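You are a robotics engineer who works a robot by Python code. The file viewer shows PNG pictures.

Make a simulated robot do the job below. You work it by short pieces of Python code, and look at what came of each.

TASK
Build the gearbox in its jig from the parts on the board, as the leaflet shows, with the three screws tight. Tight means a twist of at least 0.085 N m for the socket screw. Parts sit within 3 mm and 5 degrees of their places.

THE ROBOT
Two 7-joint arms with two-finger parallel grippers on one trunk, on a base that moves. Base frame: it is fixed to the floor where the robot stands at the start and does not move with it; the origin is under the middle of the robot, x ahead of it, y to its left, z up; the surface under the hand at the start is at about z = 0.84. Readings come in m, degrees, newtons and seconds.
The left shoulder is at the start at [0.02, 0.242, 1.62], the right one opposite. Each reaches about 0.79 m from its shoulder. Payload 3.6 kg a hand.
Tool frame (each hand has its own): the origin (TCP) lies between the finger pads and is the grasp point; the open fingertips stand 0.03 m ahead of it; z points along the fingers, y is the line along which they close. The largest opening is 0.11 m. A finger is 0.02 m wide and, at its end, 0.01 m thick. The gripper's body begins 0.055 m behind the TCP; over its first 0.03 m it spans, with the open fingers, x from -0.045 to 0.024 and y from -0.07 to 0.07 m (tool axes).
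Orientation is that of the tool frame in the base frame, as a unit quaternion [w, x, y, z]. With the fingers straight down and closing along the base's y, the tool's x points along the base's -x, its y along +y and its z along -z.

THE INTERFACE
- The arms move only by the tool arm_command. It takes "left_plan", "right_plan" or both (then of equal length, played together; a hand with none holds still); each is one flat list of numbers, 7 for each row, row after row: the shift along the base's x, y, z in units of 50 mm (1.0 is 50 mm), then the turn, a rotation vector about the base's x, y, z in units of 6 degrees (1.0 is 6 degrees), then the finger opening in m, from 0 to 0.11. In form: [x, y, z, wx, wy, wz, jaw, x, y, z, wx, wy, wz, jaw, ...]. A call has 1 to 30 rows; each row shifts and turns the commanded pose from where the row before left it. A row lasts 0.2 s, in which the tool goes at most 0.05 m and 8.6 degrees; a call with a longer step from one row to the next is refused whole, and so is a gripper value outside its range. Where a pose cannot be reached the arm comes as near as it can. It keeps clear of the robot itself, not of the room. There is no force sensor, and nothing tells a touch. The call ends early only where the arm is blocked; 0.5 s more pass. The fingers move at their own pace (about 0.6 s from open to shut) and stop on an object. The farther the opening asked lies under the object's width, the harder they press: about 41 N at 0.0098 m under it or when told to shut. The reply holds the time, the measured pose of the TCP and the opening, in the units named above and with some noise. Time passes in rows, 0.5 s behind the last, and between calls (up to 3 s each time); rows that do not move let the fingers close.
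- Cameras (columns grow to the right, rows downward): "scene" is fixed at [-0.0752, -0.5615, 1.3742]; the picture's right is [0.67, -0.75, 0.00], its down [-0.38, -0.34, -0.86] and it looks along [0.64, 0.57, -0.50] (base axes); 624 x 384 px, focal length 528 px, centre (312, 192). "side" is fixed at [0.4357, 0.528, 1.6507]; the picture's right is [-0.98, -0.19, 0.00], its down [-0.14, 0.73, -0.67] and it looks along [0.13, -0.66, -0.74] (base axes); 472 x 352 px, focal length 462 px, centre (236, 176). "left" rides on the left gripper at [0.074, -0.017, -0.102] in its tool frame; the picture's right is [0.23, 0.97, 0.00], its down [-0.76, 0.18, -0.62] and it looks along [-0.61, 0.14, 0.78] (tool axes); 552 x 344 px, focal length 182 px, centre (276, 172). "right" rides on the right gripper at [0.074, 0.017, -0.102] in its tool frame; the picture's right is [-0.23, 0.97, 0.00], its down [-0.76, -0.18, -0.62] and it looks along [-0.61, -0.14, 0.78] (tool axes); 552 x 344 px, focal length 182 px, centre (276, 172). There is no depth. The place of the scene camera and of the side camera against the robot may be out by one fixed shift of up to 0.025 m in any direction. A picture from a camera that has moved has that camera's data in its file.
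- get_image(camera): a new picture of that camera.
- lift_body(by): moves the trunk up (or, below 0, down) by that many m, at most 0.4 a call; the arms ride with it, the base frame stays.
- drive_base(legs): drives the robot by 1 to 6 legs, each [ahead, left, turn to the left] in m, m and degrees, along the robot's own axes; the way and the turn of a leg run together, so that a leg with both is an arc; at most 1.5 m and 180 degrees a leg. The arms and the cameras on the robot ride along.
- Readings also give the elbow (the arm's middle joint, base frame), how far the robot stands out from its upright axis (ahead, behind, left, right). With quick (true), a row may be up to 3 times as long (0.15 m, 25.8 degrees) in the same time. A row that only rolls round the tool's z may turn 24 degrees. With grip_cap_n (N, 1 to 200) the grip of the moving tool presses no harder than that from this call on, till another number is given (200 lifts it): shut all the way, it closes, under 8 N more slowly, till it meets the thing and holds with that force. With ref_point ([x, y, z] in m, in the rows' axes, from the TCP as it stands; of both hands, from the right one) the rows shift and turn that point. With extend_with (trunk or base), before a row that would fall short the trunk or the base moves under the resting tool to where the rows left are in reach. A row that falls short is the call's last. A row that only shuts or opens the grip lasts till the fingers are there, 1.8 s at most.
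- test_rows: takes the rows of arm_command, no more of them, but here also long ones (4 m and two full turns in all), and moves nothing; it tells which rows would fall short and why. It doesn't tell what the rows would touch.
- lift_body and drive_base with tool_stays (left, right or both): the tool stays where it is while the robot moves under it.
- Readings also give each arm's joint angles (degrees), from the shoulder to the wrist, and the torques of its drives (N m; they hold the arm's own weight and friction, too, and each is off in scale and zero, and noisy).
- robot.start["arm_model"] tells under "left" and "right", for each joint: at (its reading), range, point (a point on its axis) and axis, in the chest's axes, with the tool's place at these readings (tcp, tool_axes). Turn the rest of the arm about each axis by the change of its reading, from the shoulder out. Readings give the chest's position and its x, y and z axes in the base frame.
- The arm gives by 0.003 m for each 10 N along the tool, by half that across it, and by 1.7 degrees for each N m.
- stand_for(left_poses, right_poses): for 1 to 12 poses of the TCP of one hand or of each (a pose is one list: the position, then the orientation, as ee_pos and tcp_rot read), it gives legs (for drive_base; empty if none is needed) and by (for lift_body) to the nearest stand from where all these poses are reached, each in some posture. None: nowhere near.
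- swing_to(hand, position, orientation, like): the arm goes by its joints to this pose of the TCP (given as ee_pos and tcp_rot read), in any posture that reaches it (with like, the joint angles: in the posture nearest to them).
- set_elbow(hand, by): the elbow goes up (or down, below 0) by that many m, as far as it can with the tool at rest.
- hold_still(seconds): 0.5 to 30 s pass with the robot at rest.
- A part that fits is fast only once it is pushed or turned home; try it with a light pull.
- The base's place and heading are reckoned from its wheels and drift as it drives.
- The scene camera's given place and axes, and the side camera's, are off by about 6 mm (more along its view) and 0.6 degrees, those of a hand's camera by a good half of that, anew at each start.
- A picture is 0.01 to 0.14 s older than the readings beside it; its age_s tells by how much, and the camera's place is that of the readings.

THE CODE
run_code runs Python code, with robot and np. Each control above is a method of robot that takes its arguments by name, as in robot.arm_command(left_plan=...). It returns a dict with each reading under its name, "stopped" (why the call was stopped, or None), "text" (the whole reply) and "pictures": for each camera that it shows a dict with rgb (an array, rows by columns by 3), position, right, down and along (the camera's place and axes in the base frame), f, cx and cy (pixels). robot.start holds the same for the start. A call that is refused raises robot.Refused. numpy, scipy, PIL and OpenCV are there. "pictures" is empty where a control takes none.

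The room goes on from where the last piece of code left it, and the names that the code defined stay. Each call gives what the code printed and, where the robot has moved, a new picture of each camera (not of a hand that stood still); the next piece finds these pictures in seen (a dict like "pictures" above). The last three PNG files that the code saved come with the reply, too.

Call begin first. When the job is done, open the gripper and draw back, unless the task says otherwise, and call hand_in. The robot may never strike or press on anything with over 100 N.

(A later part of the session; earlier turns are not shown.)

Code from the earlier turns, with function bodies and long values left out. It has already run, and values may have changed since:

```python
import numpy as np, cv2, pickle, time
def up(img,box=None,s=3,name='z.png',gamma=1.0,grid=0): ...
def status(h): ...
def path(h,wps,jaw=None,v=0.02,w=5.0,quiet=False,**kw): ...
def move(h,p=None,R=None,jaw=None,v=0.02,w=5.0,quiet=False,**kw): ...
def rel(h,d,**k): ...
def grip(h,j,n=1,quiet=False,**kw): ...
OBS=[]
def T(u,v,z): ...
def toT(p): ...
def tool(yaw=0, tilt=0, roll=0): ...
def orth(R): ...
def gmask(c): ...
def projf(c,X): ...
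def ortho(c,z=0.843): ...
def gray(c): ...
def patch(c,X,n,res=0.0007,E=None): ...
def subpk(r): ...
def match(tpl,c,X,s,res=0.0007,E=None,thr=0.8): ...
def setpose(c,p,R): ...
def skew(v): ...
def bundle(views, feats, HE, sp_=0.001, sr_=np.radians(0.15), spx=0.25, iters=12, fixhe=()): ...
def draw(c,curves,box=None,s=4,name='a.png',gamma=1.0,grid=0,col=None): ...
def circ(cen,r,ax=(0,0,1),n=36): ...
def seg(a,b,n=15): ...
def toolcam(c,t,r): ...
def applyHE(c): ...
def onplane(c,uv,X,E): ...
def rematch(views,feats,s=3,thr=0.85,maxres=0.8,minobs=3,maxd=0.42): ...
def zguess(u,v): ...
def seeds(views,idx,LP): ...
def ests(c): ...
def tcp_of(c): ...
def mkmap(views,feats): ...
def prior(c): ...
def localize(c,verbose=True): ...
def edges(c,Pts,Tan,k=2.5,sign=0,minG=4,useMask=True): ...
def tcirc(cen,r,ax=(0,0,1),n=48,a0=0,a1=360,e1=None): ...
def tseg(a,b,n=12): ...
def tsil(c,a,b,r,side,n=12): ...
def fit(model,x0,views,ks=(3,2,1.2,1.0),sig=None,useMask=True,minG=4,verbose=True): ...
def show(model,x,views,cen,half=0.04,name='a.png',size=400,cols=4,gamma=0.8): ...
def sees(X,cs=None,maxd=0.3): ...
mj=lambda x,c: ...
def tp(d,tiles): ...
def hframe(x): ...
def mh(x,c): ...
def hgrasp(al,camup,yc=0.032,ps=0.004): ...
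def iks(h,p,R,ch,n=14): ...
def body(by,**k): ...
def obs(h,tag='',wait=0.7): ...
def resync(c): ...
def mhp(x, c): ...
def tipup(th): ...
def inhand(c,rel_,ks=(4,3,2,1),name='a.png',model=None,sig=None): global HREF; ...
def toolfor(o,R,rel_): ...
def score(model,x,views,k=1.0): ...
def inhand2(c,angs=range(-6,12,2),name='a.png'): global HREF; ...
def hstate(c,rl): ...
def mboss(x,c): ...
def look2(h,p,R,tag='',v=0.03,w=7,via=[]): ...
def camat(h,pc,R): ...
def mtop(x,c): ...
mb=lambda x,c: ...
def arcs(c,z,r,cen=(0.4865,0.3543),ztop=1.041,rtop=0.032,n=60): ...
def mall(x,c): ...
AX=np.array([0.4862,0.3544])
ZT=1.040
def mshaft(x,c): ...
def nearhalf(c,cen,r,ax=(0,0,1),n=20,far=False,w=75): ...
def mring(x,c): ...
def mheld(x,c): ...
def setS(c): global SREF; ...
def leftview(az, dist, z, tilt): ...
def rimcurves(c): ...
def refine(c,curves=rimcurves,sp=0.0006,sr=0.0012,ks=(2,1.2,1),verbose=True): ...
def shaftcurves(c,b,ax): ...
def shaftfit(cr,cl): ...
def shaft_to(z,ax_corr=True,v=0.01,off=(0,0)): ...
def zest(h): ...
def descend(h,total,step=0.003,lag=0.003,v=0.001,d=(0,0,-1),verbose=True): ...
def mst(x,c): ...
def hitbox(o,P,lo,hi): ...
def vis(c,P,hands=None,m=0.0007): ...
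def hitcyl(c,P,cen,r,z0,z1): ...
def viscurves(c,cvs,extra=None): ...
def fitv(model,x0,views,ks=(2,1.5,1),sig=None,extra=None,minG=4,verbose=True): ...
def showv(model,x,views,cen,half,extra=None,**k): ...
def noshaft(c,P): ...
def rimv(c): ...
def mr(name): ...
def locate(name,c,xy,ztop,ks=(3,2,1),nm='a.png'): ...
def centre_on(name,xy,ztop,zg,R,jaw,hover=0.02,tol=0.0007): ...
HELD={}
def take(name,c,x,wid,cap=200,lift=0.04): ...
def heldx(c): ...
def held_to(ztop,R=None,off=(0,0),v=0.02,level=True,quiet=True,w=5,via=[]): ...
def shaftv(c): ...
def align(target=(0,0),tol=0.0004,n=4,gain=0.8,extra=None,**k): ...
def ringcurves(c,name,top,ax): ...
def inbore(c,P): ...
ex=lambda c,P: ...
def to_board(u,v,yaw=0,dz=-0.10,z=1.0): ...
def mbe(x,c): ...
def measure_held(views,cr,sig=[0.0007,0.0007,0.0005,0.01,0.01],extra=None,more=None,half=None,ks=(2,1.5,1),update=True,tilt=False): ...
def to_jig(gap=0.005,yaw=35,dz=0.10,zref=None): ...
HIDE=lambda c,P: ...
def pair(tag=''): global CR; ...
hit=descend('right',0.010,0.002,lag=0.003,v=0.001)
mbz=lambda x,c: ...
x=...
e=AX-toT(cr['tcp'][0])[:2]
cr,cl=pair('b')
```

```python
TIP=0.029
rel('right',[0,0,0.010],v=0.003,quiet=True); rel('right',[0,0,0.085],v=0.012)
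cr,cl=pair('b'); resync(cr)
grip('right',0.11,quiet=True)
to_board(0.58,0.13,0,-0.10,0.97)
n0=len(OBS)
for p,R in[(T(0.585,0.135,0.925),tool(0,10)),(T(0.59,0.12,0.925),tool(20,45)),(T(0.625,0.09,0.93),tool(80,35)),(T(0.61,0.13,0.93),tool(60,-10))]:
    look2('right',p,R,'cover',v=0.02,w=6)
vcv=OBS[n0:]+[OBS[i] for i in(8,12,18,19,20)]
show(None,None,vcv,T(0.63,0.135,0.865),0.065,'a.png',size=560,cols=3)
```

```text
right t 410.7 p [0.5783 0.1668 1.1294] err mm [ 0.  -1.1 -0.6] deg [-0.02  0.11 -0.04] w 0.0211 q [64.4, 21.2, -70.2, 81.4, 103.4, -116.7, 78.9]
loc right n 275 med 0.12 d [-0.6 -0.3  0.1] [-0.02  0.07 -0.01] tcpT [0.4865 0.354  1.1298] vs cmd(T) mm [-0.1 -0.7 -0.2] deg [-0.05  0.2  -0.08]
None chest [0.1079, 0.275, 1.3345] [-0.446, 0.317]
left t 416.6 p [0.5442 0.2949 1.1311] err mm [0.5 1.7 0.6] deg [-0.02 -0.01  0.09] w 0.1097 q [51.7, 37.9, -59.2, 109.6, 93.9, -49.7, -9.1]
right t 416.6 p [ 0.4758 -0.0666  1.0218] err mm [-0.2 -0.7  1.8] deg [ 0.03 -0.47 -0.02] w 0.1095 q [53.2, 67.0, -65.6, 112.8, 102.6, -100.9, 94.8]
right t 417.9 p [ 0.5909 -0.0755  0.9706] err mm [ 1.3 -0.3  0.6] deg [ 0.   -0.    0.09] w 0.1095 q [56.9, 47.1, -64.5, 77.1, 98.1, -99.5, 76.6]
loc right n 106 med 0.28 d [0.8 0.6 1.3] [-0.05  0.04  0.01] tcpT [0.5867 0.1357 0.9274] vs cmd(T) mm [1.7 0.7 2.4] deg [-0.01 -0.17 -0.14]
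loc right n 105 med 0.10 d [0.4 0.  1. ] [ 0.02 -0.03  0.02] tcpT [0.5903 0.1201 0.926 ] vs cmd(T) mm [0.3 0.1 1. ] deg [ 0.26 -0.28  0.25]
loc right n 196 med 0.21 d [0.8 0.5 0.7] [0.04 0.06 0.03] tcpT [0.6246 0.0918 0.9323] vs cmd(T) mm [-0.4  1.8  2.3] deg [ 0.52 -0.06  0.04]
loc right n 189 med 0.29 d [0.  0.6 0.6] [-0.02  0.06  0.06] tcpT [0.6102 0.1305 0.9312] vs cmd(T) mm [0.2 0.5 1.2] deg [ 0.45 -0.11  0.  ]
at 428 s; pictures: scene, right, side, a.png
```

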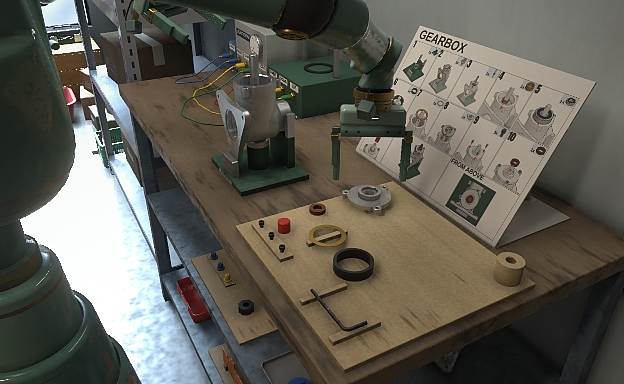

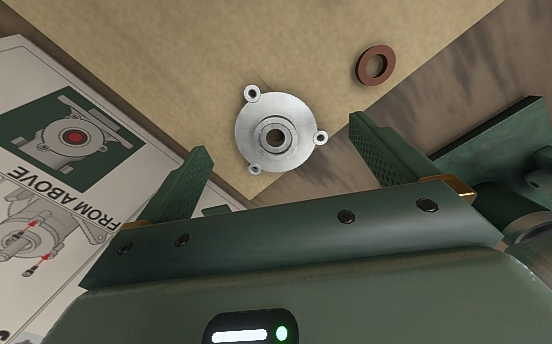

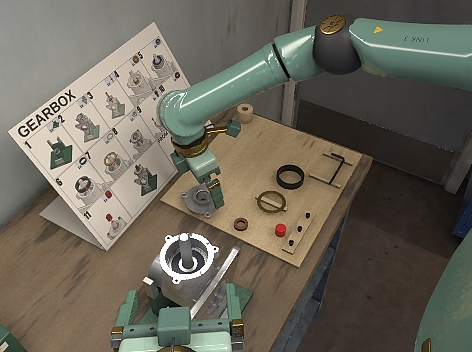

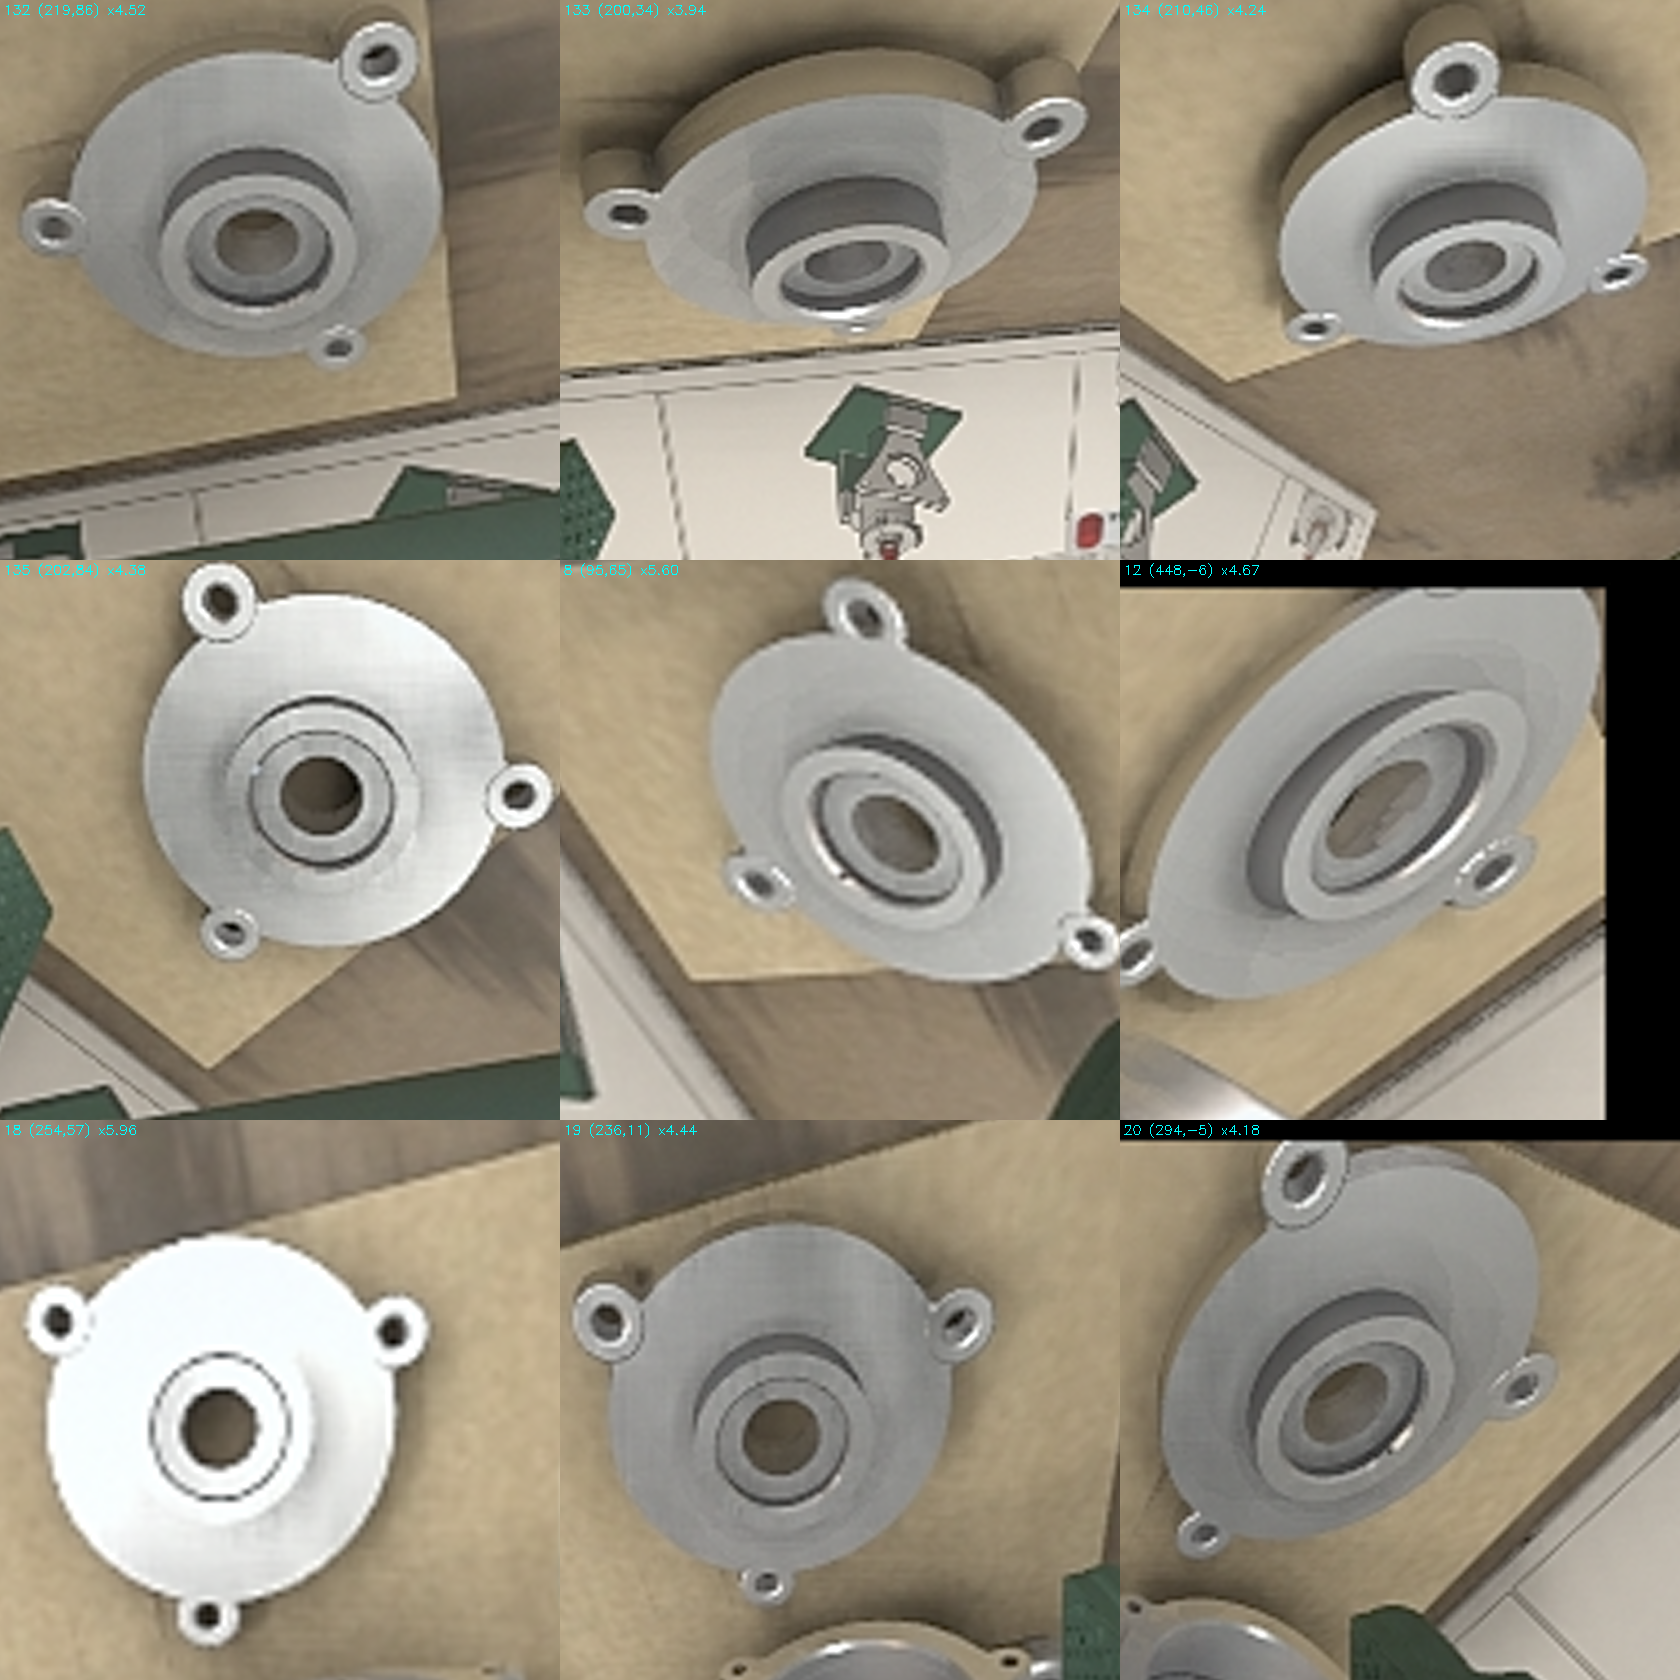

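```python
tiles={132:(219,86,4.52,0,0),133:(200,34,3.94,560,0),134:(210,46,4.24,1120,0),135:(202,84,4.38,0,560),18:(254,57,5.96,0,1120),19:(236,11,4.44,560,1120)}
e1=tp({132:(52,227),133:(623,212),134:(1456,79),135:(219,601),18:(207,1614),19:(766,1585)},tiles)
e2=tp({132:(379,62),133:(1045,127),134:(1619,273),135:(519,795),18:(57,1321),19:(607,1322)},tiles)
e3=tp({132:(338,347),134:(1315,328),135:(230,934),18:(395,1331),19:(961,1324)},tiles)
hb=tp({132:(259,252),133:(850,271),134:(1467,276),135:(321,799),18:(219,1428),19:(781,1439)},tiles)
cc=(e1+e2+e3)/3; print(cc,[np.degrees(np.arctan2(*(e-cc)[1::-1])) for e in(e1,e2,e3)],[np.linalg.norm(e-cc) for e in(e1,e2,e3)])
def mcv(x,c):
    # u,v,zflange,rflange,zhub,rhub,rrec,ang,rear circle,r ear,zbottom,zrec,rhole
    C=lambda z:T(x[0],x[1],z); out=[tcirc(C(x[2]),x[3],n=72),tcirc(C(x[4]),x[5],n=40),nearhalf(c,C(x[4]),x[6],n=20),nearhalf(c,C(x[10]),x[3],n=30,w=55),tcirc(C(x[11]),x[12],n=24)]
    for k in range(3):
        a=x[7]+k*2*np.pi/3; out.append(tcirc(C(x[13])+x[8]*T(np.cos(a),np.sin(a),0),x[9],n=20))
    return out
x0=[cc[0],cc[1],cc[2],0.041,hb[2],0.0205,0.015,np.arctan2(*(e3-cc)[1::-1]),0.0446,0.007,0.857,hb[2]-0.005,0.009,cc[2]]
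vv=[OBS[i] for i in(132,133,134,135,19,20,8,18)]
XC=fit(mcv,x0,vv,ks=(2.5,2,1.5,1),sig=[0.002]*7+[0.03]+[0.002]*6)
show(mcv,XC,vv[:6],T(0.63,0.135,0.865),0.06,'a.png',size=560,cols=3)
```

```text
[0.6029 0.0893 0.8634] [ 0.1  0.2  0.8 -0.  -0.1  0.   0.1 -0.1  0.   0.6 -0.  -0.3]
[0.5823 0.1638 0.8635] [ 0.1 -0.4 -0.6 -0.  -0.4  0.2  0.4  0.2  0.1  0.1 -0.2  0.2]
[0.6573 0.1446 0.8632] [ 0.1  0.1 -0.4 -0.1  0.1  0.2 -0.1 -0.  -0.5  0.2]
[0.6145 0.1328 0.8712] [-0.  -0.4 -0.1 -0.2 -0.2 -0.   0.3  0.6  0.1 -0.1  0.1  0.7]
[0.6142 0.1326 0.8634] [np.float64(-104.58541231351946), np.float64(135.6146772991647), np.float64(15.598771405685316)] [np.float64(0.0446889572492617), np.float64(0.04461301145602463), np.float64(0.04478622656911856)]
fit [0.6144 0.1326 0.864  0.0407 0.8739 0.021  0.0162 0.2702 0.0445 0.0073 0.856  0.869  0.0092 0.8633] sd [0.     0.     0.     0.     0.     0.     0.     0.0006 0.     0.     0.     0.     0.     0.    ] n 1808 med 0.13
at 428 s; pictures: a.png
```

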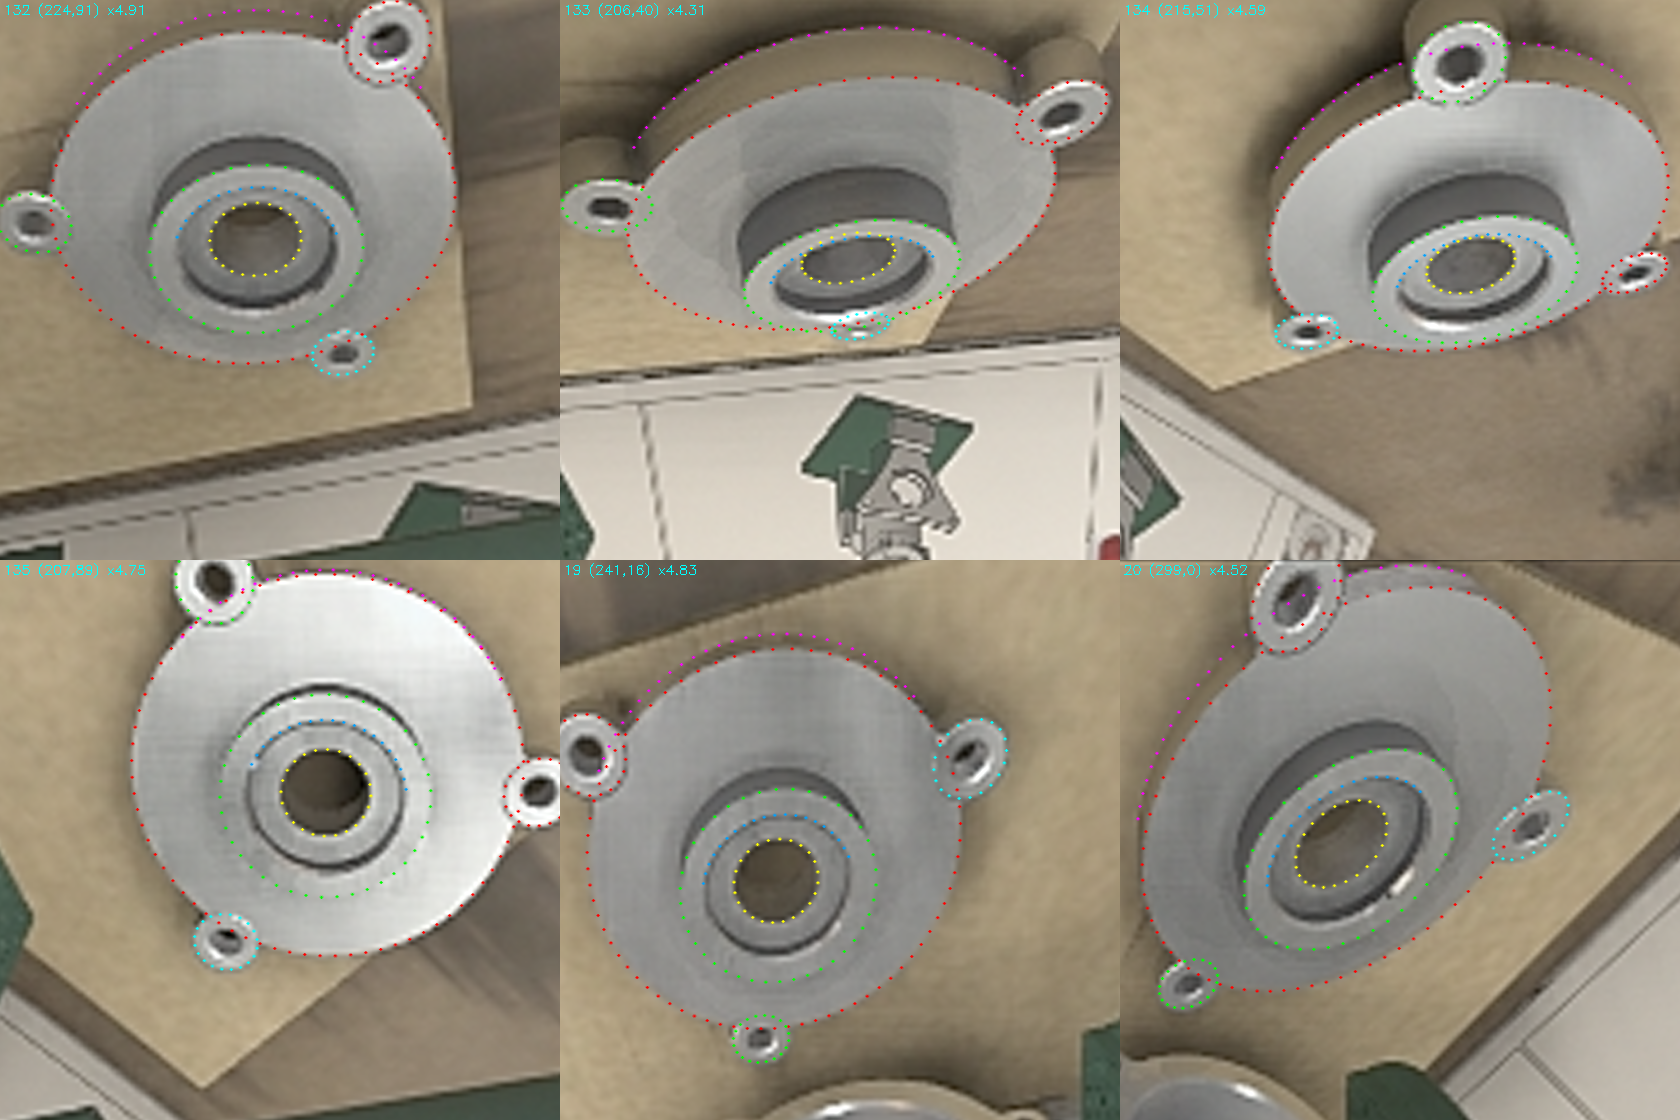

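```python
resync(OBS[-1])
path('right',[(T(0.58,0.08,0.96),tool(45,0)),(T(0.49,-0.02,0.94),tool(35,0))],v=0.03,w=6,jaw=0.076)
c,x=centre_on('ring',(0.4803,-0.024),0.8678,0.8895,tool(35,0),0.076)
c=take('ring',c,x,0.063,cap=25)
```

```text
right t 430.3 p [ 0.454  -0.1854  0.9412] err mm [0.1 0.2 1.2] deg [-0.27  0.31  0.19] w 0.0756 q [77.2, 75.0, -110.0, 96.9, 98.2, -66.0, 28.6]
loc right n 127 med 0.25 d [ 0.4  0.6 -0.1] [ 0.05 -0.05 -0.01] tcpT [ 0.4815 -0.0237  0.9106] vs cmd(T) mm [1.2 0.3 1.1] deg [-0.37  0.18  0.25]
fit [ 0.4805 -0.0239  0.8677  0.0002  0.0003] sd [0.05 0.04 0.11 1.8  1.86] n 127 med 0.17
loc right n 77 med 0.32 d [-0.3  0.6  0.7] [ 0.06 -0.02  0.03] tcpT [ 0.4799 -0.0236  0.8885] vs cmd(T) mm [-0.5  0.4 -1. ] deg [ 0.07 -0.   -0.22]
fit [ 0.4805 -0.0239  0.8677  0.0006 -0.0004] sd [0.05 0.04 0.1  1.76 1.83] n 126 med 0.24
to go mm [ 0.5 -0.3  1. ]
loc right n 78 med 0.38 d [-0.   0.7  0.8] [ 0.02 -0.03 -0.04] tcpT [ 0.4805 -0.0237  0.8894] vs cmd(T) mm [-0.4  0.5 -0.9] deg [ 0.08 -0.01 -0.22]
fit [ 0.4804 -0.0239  0.8677 -0.     -0.0003] sd [0.05 0.04 0.1  1.74 1.83] n 126 med 0.25
to go mm [-0.1 -0.2  0.1]
right t 437.0 p [ 0.4426 -0.1861  0.889 ] err mm [-1.3  0.3 -1.3] deg [ 0.11  0.02 -0.17] w 0.0627 q [70.0, 71.2, -110.9, 91.5, 94.0, -56.1, 26.1]
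right t 439.0 p [ 0.4418 -0.1864  0.9293] err mm [-2.1  0.  -1. ] deg [ 0.11  0.02 -0.28] w 0.0627 q [74.1, 76.0, -108.9, 97.7, 96.2, -63.5, 28.5]
loc right n 137 med 0.19 d [ 0.2 -0.1  0.7] [ 0.02 -0.01  0.01] tcpT [ 0.4794 -0.0247  0.9298] vs cmd(T) mm [-1.5 -0.6 -0.5] deg [ 0.05  0.13 -0.26]
fit [ 0.4793 -0.0246  0.9079  0.004   0.0037] sd [0.05 0.05 0.12 3.27 3.91] n 127 med 0.20
in hand mm [-0.02  0.14 21.84] axis [-0.0041  0.0028 -1.    ] | off axis mm [  -6.9 -379. ] top z 0.9079 tilt deg [0.23 0.21]
at 440 s; pictures: scene, right, side, a.png
```

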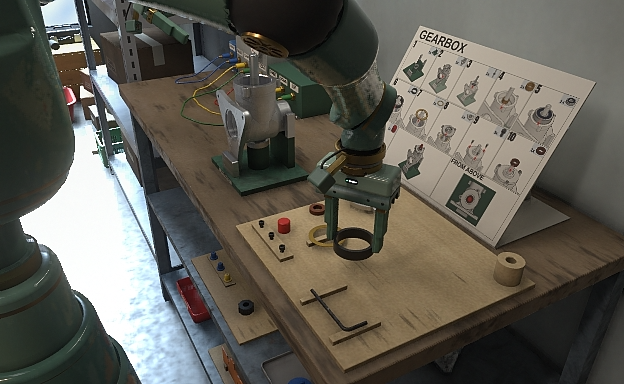

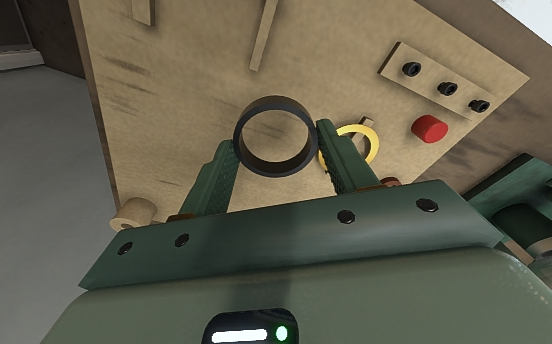

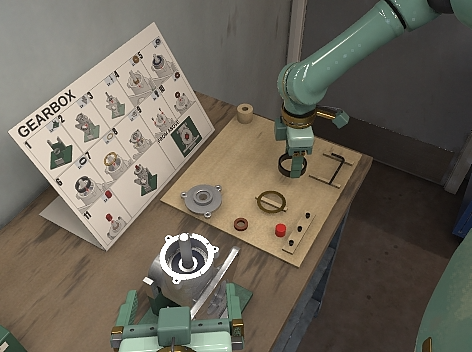

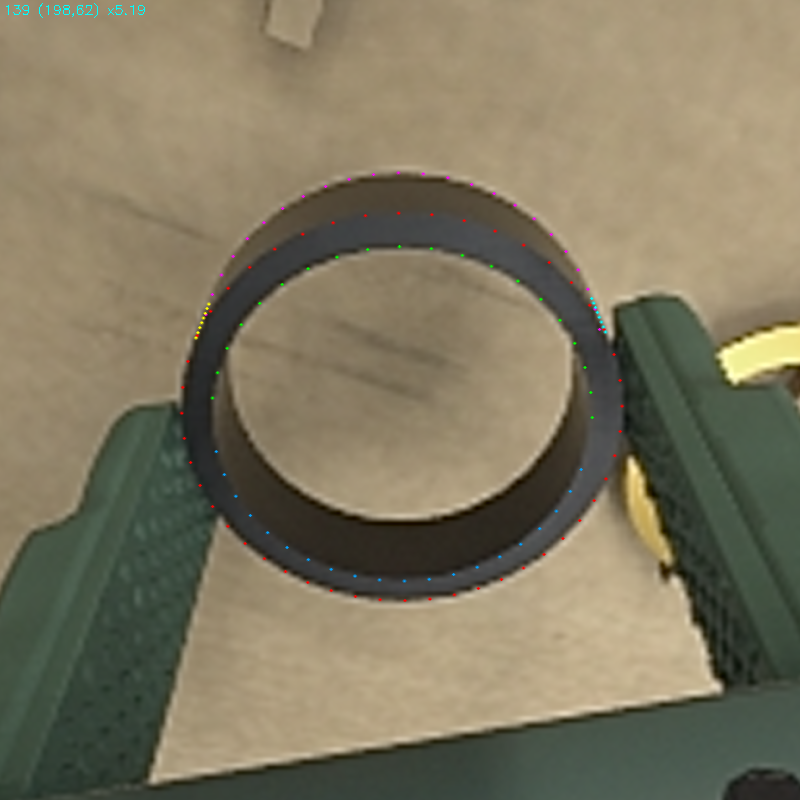

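```python
resync(c); to_jig()
cr,cl=pair('ring'); resync(cr); x=measure_held([cr,cl],cr,extra=noshaft)
held_to(ZT+0.004+0.0168,v=0.008)
x,cr,cl=align(n=4)
```

```text
None chest [0.096, 0.2749, 1.4317] [-0.546, 0.217]
left t 443.4 p [0.5441 0.2946 1.1304] err mm [ 0.4  1.4 -0.1] deg [0.04 0.07 0.05] w 0.1097 q [40.5, 33.3, -59.8, 96.6, 96.8, -43.3, -30.1]
right t 443.4 p [ 0.4628 -0.1043  1.1284] err mm [ 0.4 -0.7 -1.6] deg [ 0.11 -0.12 -0.01] w 0.0627 q [64.8, 73.2, -80.6, 110.9, 105.1, -93.2, 68.9]
loc right n 288 med 0.14 d [-0.1  0.5  0.2] [-0.02  0.06 -0.01] tcpT [0.4863 0.3535 1.1324] vs cmd(T) mm [ 0.  -0.8 -0.3] deg [ 0.18 -0.   -0.19]
fit [ 0.486   0.3536  1.1106  0.002  -0.0029] sd [0.05 0.04 0.08 2.42 3.32] n 170 med 0.23
in hand mm [ 0.03  0.08 21.68] axis [-0.0026  0.0002 -1.    ] | off axis mm [-0.21 -0.78] top z 1.1106 tilt deg [ 0.12 -0.17]
loc right n 312 med 0.11 d [-0.3 -0.   1.5] [-0.03  0.05  0.02] tcpT [0.4878 0.3555 1.0819] vs cmd(T) mm [ 1.5  1.2 -0.6] deg [ 0.16 -0.01  0.01]
fit [ 0.4874  0.3556  1.0601  0.0015 -0.0097] sd [0.04 0.04 0.06 2.18 2.48] n 197 med 0.21
in hand mm [ 0.11  0.1  21.75] axis [ 0.0017 -0.0055 -1.    ] | off axis mm [1.19 1.16] top z 1.0601 tilt deg [ 0.09 -0.56]
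loc right n 313 med 0.11 d [-0.2 -0.1 -0.5] [0.02 0.08 0.02] tcpT [0.4873 0.3547 1.0824] vs cmd(T) mm [ 2.   1.3 -0.1] deg [ 0.18  0.   -0.  ]
fit [ 0.4868  0.3548  1.0604  0.0017 -0.009 ] sd [0.04 0.04 0.06 2.26 2.39] n 200 med 0.26
in hand mm [ 0.08  0.16 21.88] axis [ 0.0012 -0.0045 -1.    ] | off axis mm [0.61 0.44] top z 1.0604 tilt deg [ 0.1  -0.52]
loc right n 307 med 0.12 d [ 0.2 -0.1  0.3] [-0.04  0.06  0.01] tcpT [0.4864 0.3544 1.0816] vs cmd(T) mm [ 1.6  1.3 -0.9] deg [0.18 0.01 0.  ]
fit [ 0.4859  0.3546  1.0597  0.0014 -0.0053] sd [0.04 0.04 0.06 2.36 2.51] n 194 med 0.27
in hand mm [ 0.11  0.16 21.82] axis [-0.0005 -0.0013 -1.    ] | off axis mm [-0.3  0.2] top z 1.0597 tilt deg [ 0.08 -0.31]
at 453 s; pictures: scene, right, side, a.png
```

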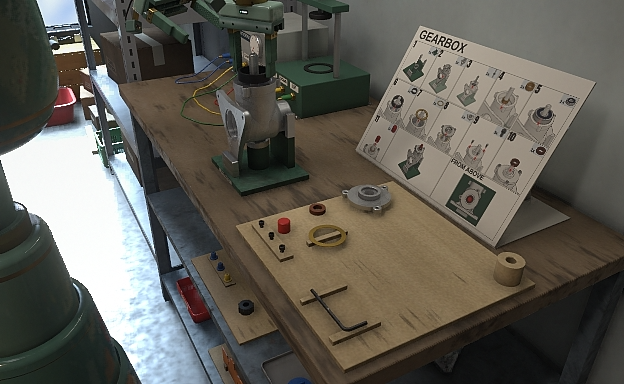

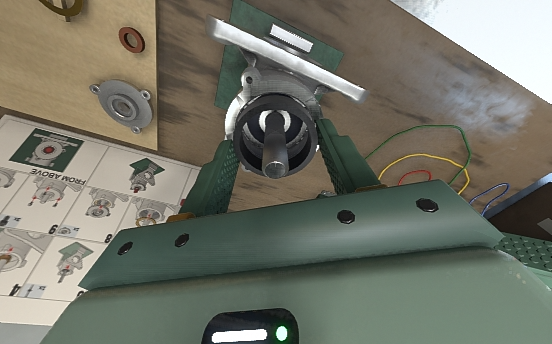

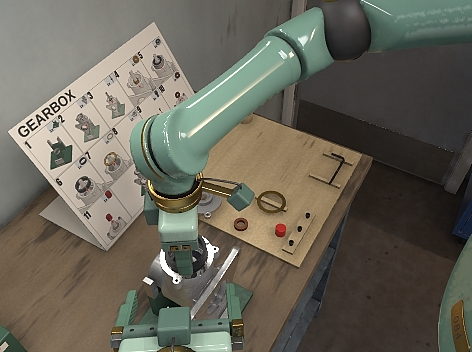

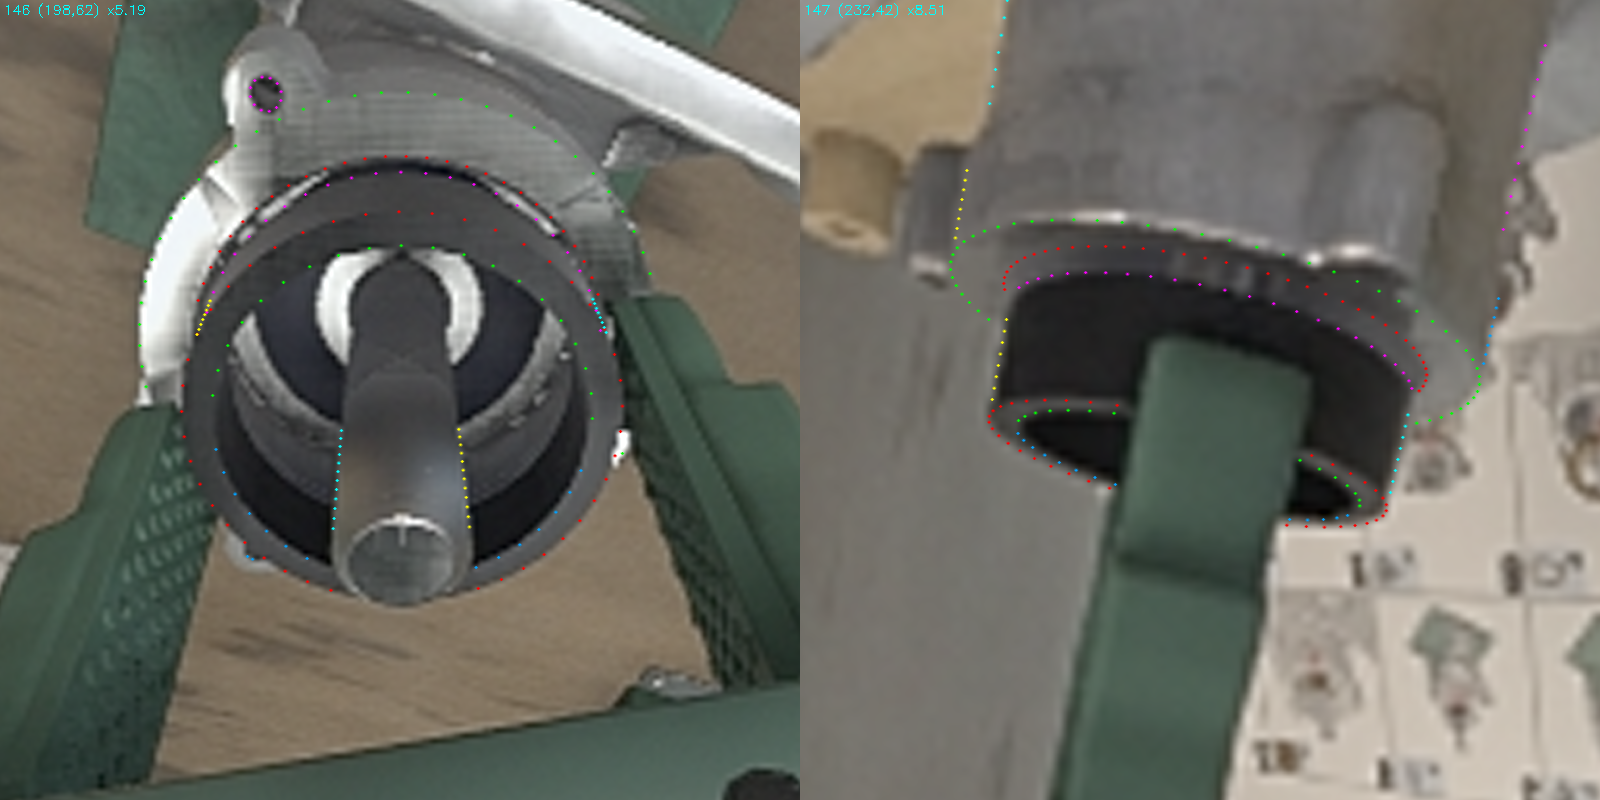

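```python
hit=descend('right',0.011,0.0022,lag=0.003,v=0.0011)
cr,cl=pair('b'); x=measure_held([cr,cl],cr,extra=noshaft,update=False)
if not hit and x[2]<1.052:
    grip('right',0.07,4); rel('right',[0,0,0.06],v=0.012); HELD.clear()
    cr,cl=pair('b')
    mrz=lambda x,c:[tcirc(T(*x[:3]),0.0273,n=60)]
    x=fitv(mrz,[AX[0],AX[1],1.033],[cr,cl],ks=(3,2,1),sig=[0.0002,0.0002,0.004],extra=ex)
    showv(mrz,x,[cr,cl],T(*x[:3]),0.05,extra=ex,size=800,name='b.png')
```

```text
z 1.0792 err [ 1.5 -0.  -1.1] [16.05, 0.21, 6.84, 2.51, -0.06, 0.07, -0.07] 0.0627
z 1.0781 err [1.9 1.3 0. ] [15.83, -0.55, 7.25, 2.27, -0.12, 0.08, -0.01] 0.0627
z 1.0760 err [1.3 0.9 0.1] [14.28, -0.52, 6.12, 1.85, 0.08, -0.11, -0.05] 0.0627
z 1.0723 err [ 1.3  0.3 -1.4] [14.43, 0.47, 6.29, 2.82, 0.28, -0.04, -0.05] 0.0627
z 1.0718 err [0.3 0.3 0.3] [14.34, -0.78, 6.05, 2.23, 0.3, 0.02, 0.0] 0.0625
loc right n 311 med 0.11 d [0.3 0.3 0.3] [-0.05 -0.    0.06] tcpT [0.4857 0.3535 1.0718] vs cmd(T) mm [0.9 0.5 0.3] deg [ 0.21 -0.09  0.01]
fit [0.4864 0.3547 1.0497 0.0488 0.0253] sd [0.05 0.05 0.07 2.6  2.8 ] n 186 med 0.36
in hand mm [-0.17 -0.05 21.86] axis [-0.0589 -0.0037 -0.9983] | off axis mm [0.15 0.34] top z 1.0497 tilt deg [2.8  1.45]
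right t 458.2 p [0.5761 0.1658 1.0714] err mm [ 0.1 -1.1 -0.1] deg [ 0.3  -0.15  0.02] w 0.0694 q [67.2, 21.4, -84.7, 76.5, 98.9, -97.5, 70.5]
right t 459.7 p [0.5779 0.1674 1.1313] err mm [ 1.9  0.5 -0.2] deg [ 0.3  -0.15  0.02] w 0.0694 q [72.4, 23.2, -82.7, 81.9, 106.4, -105.4, 76.5]
loc right n 289 med 0.12 d [-0.4 -0.1 -0.1] [-0.06  0.03  0.01] tcpT [0.4861 0.354  1.1308] vs cmd(T) mm [ 1.3  0.9 -0.7] deg [ 0.2  -0.05  0.  ]
fit [0.4864 0.3545 1.0325] sd [0.07 0.08 0.1 ] n 68 med 0.19
at 460 s; pictures: scene, right, side, a.png, b.png
```

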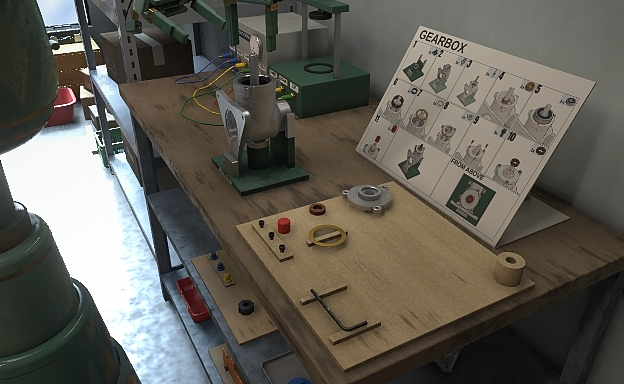

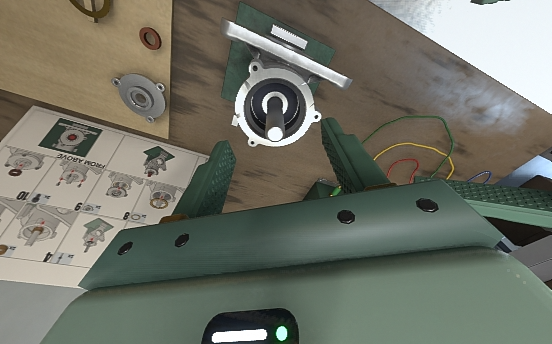

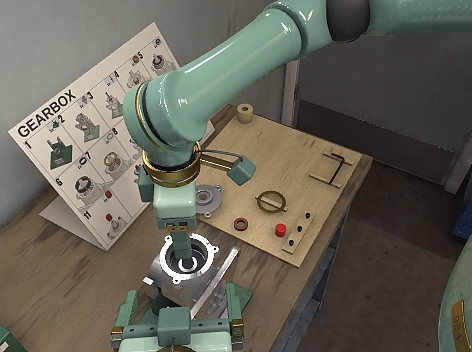

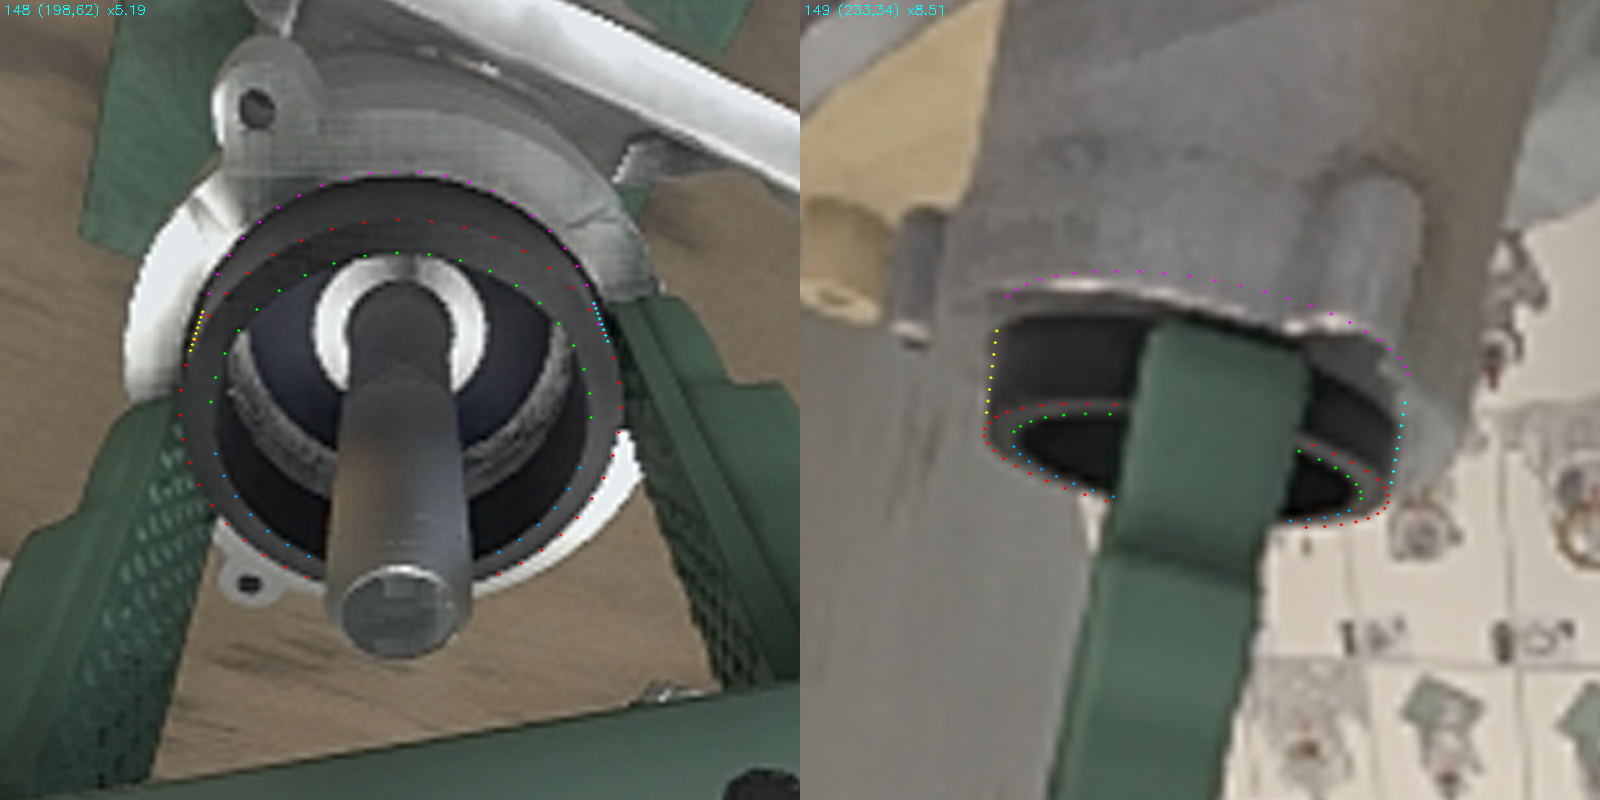

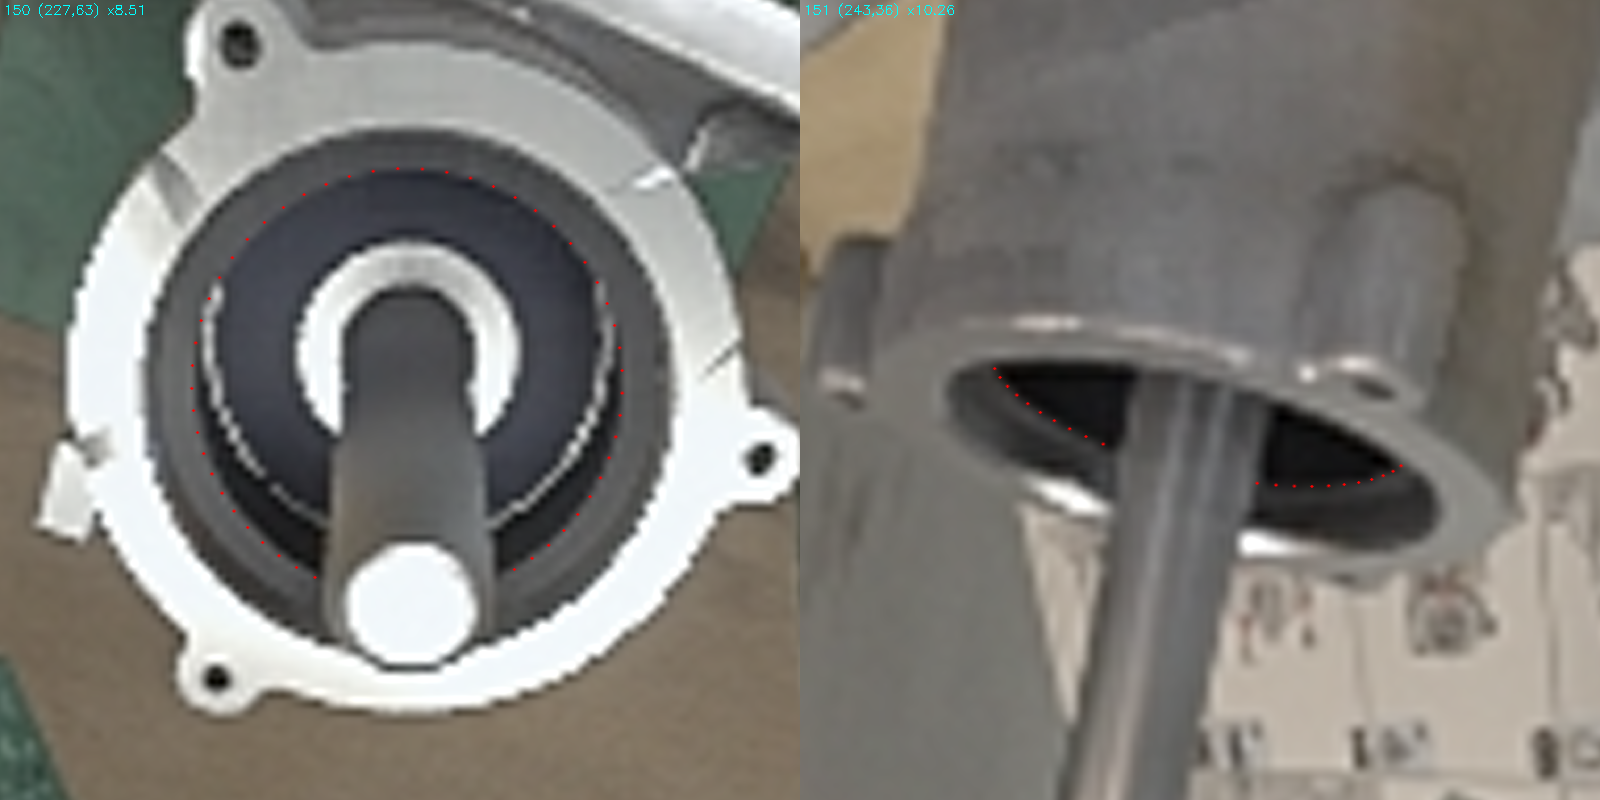

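```python
resync(cr)
to_board(0.46,0.06,0,-0.10,0.95)
c1=look2('right',T(0.475,0.06,0.925),tool(0,25),'shim',v=0.02)
c2=look2('right',T(0.4835,0.062,0.91),tool(0,0),'shim',v=0.02)
def msh(x,c):
    top=T(*x[:3]); return [nearhalf(c,top,x[3],n=36,far=True,w=88),nearhalf(c,top-[0,0,x[5]],x[3],n=36,w=80),nearhalf(c,top,x[4],n=30,w=80),nearhalf(c,top-[0,0,x[5]],x[4],n=30,far=True,w=80)]
vv=[c1,c2]+[OBS[i] for i in(20,21,37,39,109)]
xs=fit(msh,[0.4835,0.0619,0.860,0.0316,0.0238,0.001],vv,ks=(2,1.5,1),sig=[0.001]*6)
show(msh,xs,vv[:6],T(*xs[:3]),0.045,'a.png',size=560,cols=3)
```

```text
None chest [0.1081, 0.2752, 1.3319] [-0.446, 0.317]
left t 464.7 p [0.5443 0.2946 1.1312] err mm [0.6 1.4 0.7] deg [-0.02 -0.01  0.09] w 0.1097 q [51.8, 37.8, -59.1, 109.8, 93.8, -50.0, -8.6]
right t 464.7 p [ 0.4752 -0.0667  1.0216] err mm [-0.8 -0.8  1.6] deg [-0.11  0.02  0.45] w 0.0694 q [59.1, 67.8, -72.5, 112.8, 103.3, -98.6, 94.1]
right t 465.9 p [ 0.4539 -0.1018  0.9497] err mm [ 0.9 -1.6 -0.3] deg [-0.11  0.02  0.45] w 0.0694 q [48.8, 70.2, -73.8, 107.9, 92.0, -83.7, 83.2]
loc right n 140 med 0.23 d [0.6 0.7 0.8] [ 0.14 -0.01  0.04] tcpT [0.4768 0.0598 0.9265] vs cmd(T) mm [ 1.8 -0.2  1.5] deg [-0.18  0.11  0.31]
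loc right n 169 med 0.31 d [0.2 0.5 1.4] [-0.04  0.02 -0.01] tcpT [0.4843 0.0612 0.9108] vs cmd(T) mm [ 0.8 -0.8  0.8] deg [-0.2  -0.03  0.44]
fit [0.4834 0.0619 0.8601 0.0315 0.0238 0.    ] sd [0.     0.     0.     0.     0.     0.0001] n 699 med 0.14
at 470 s; pictures: scene, right, side, a.png
```

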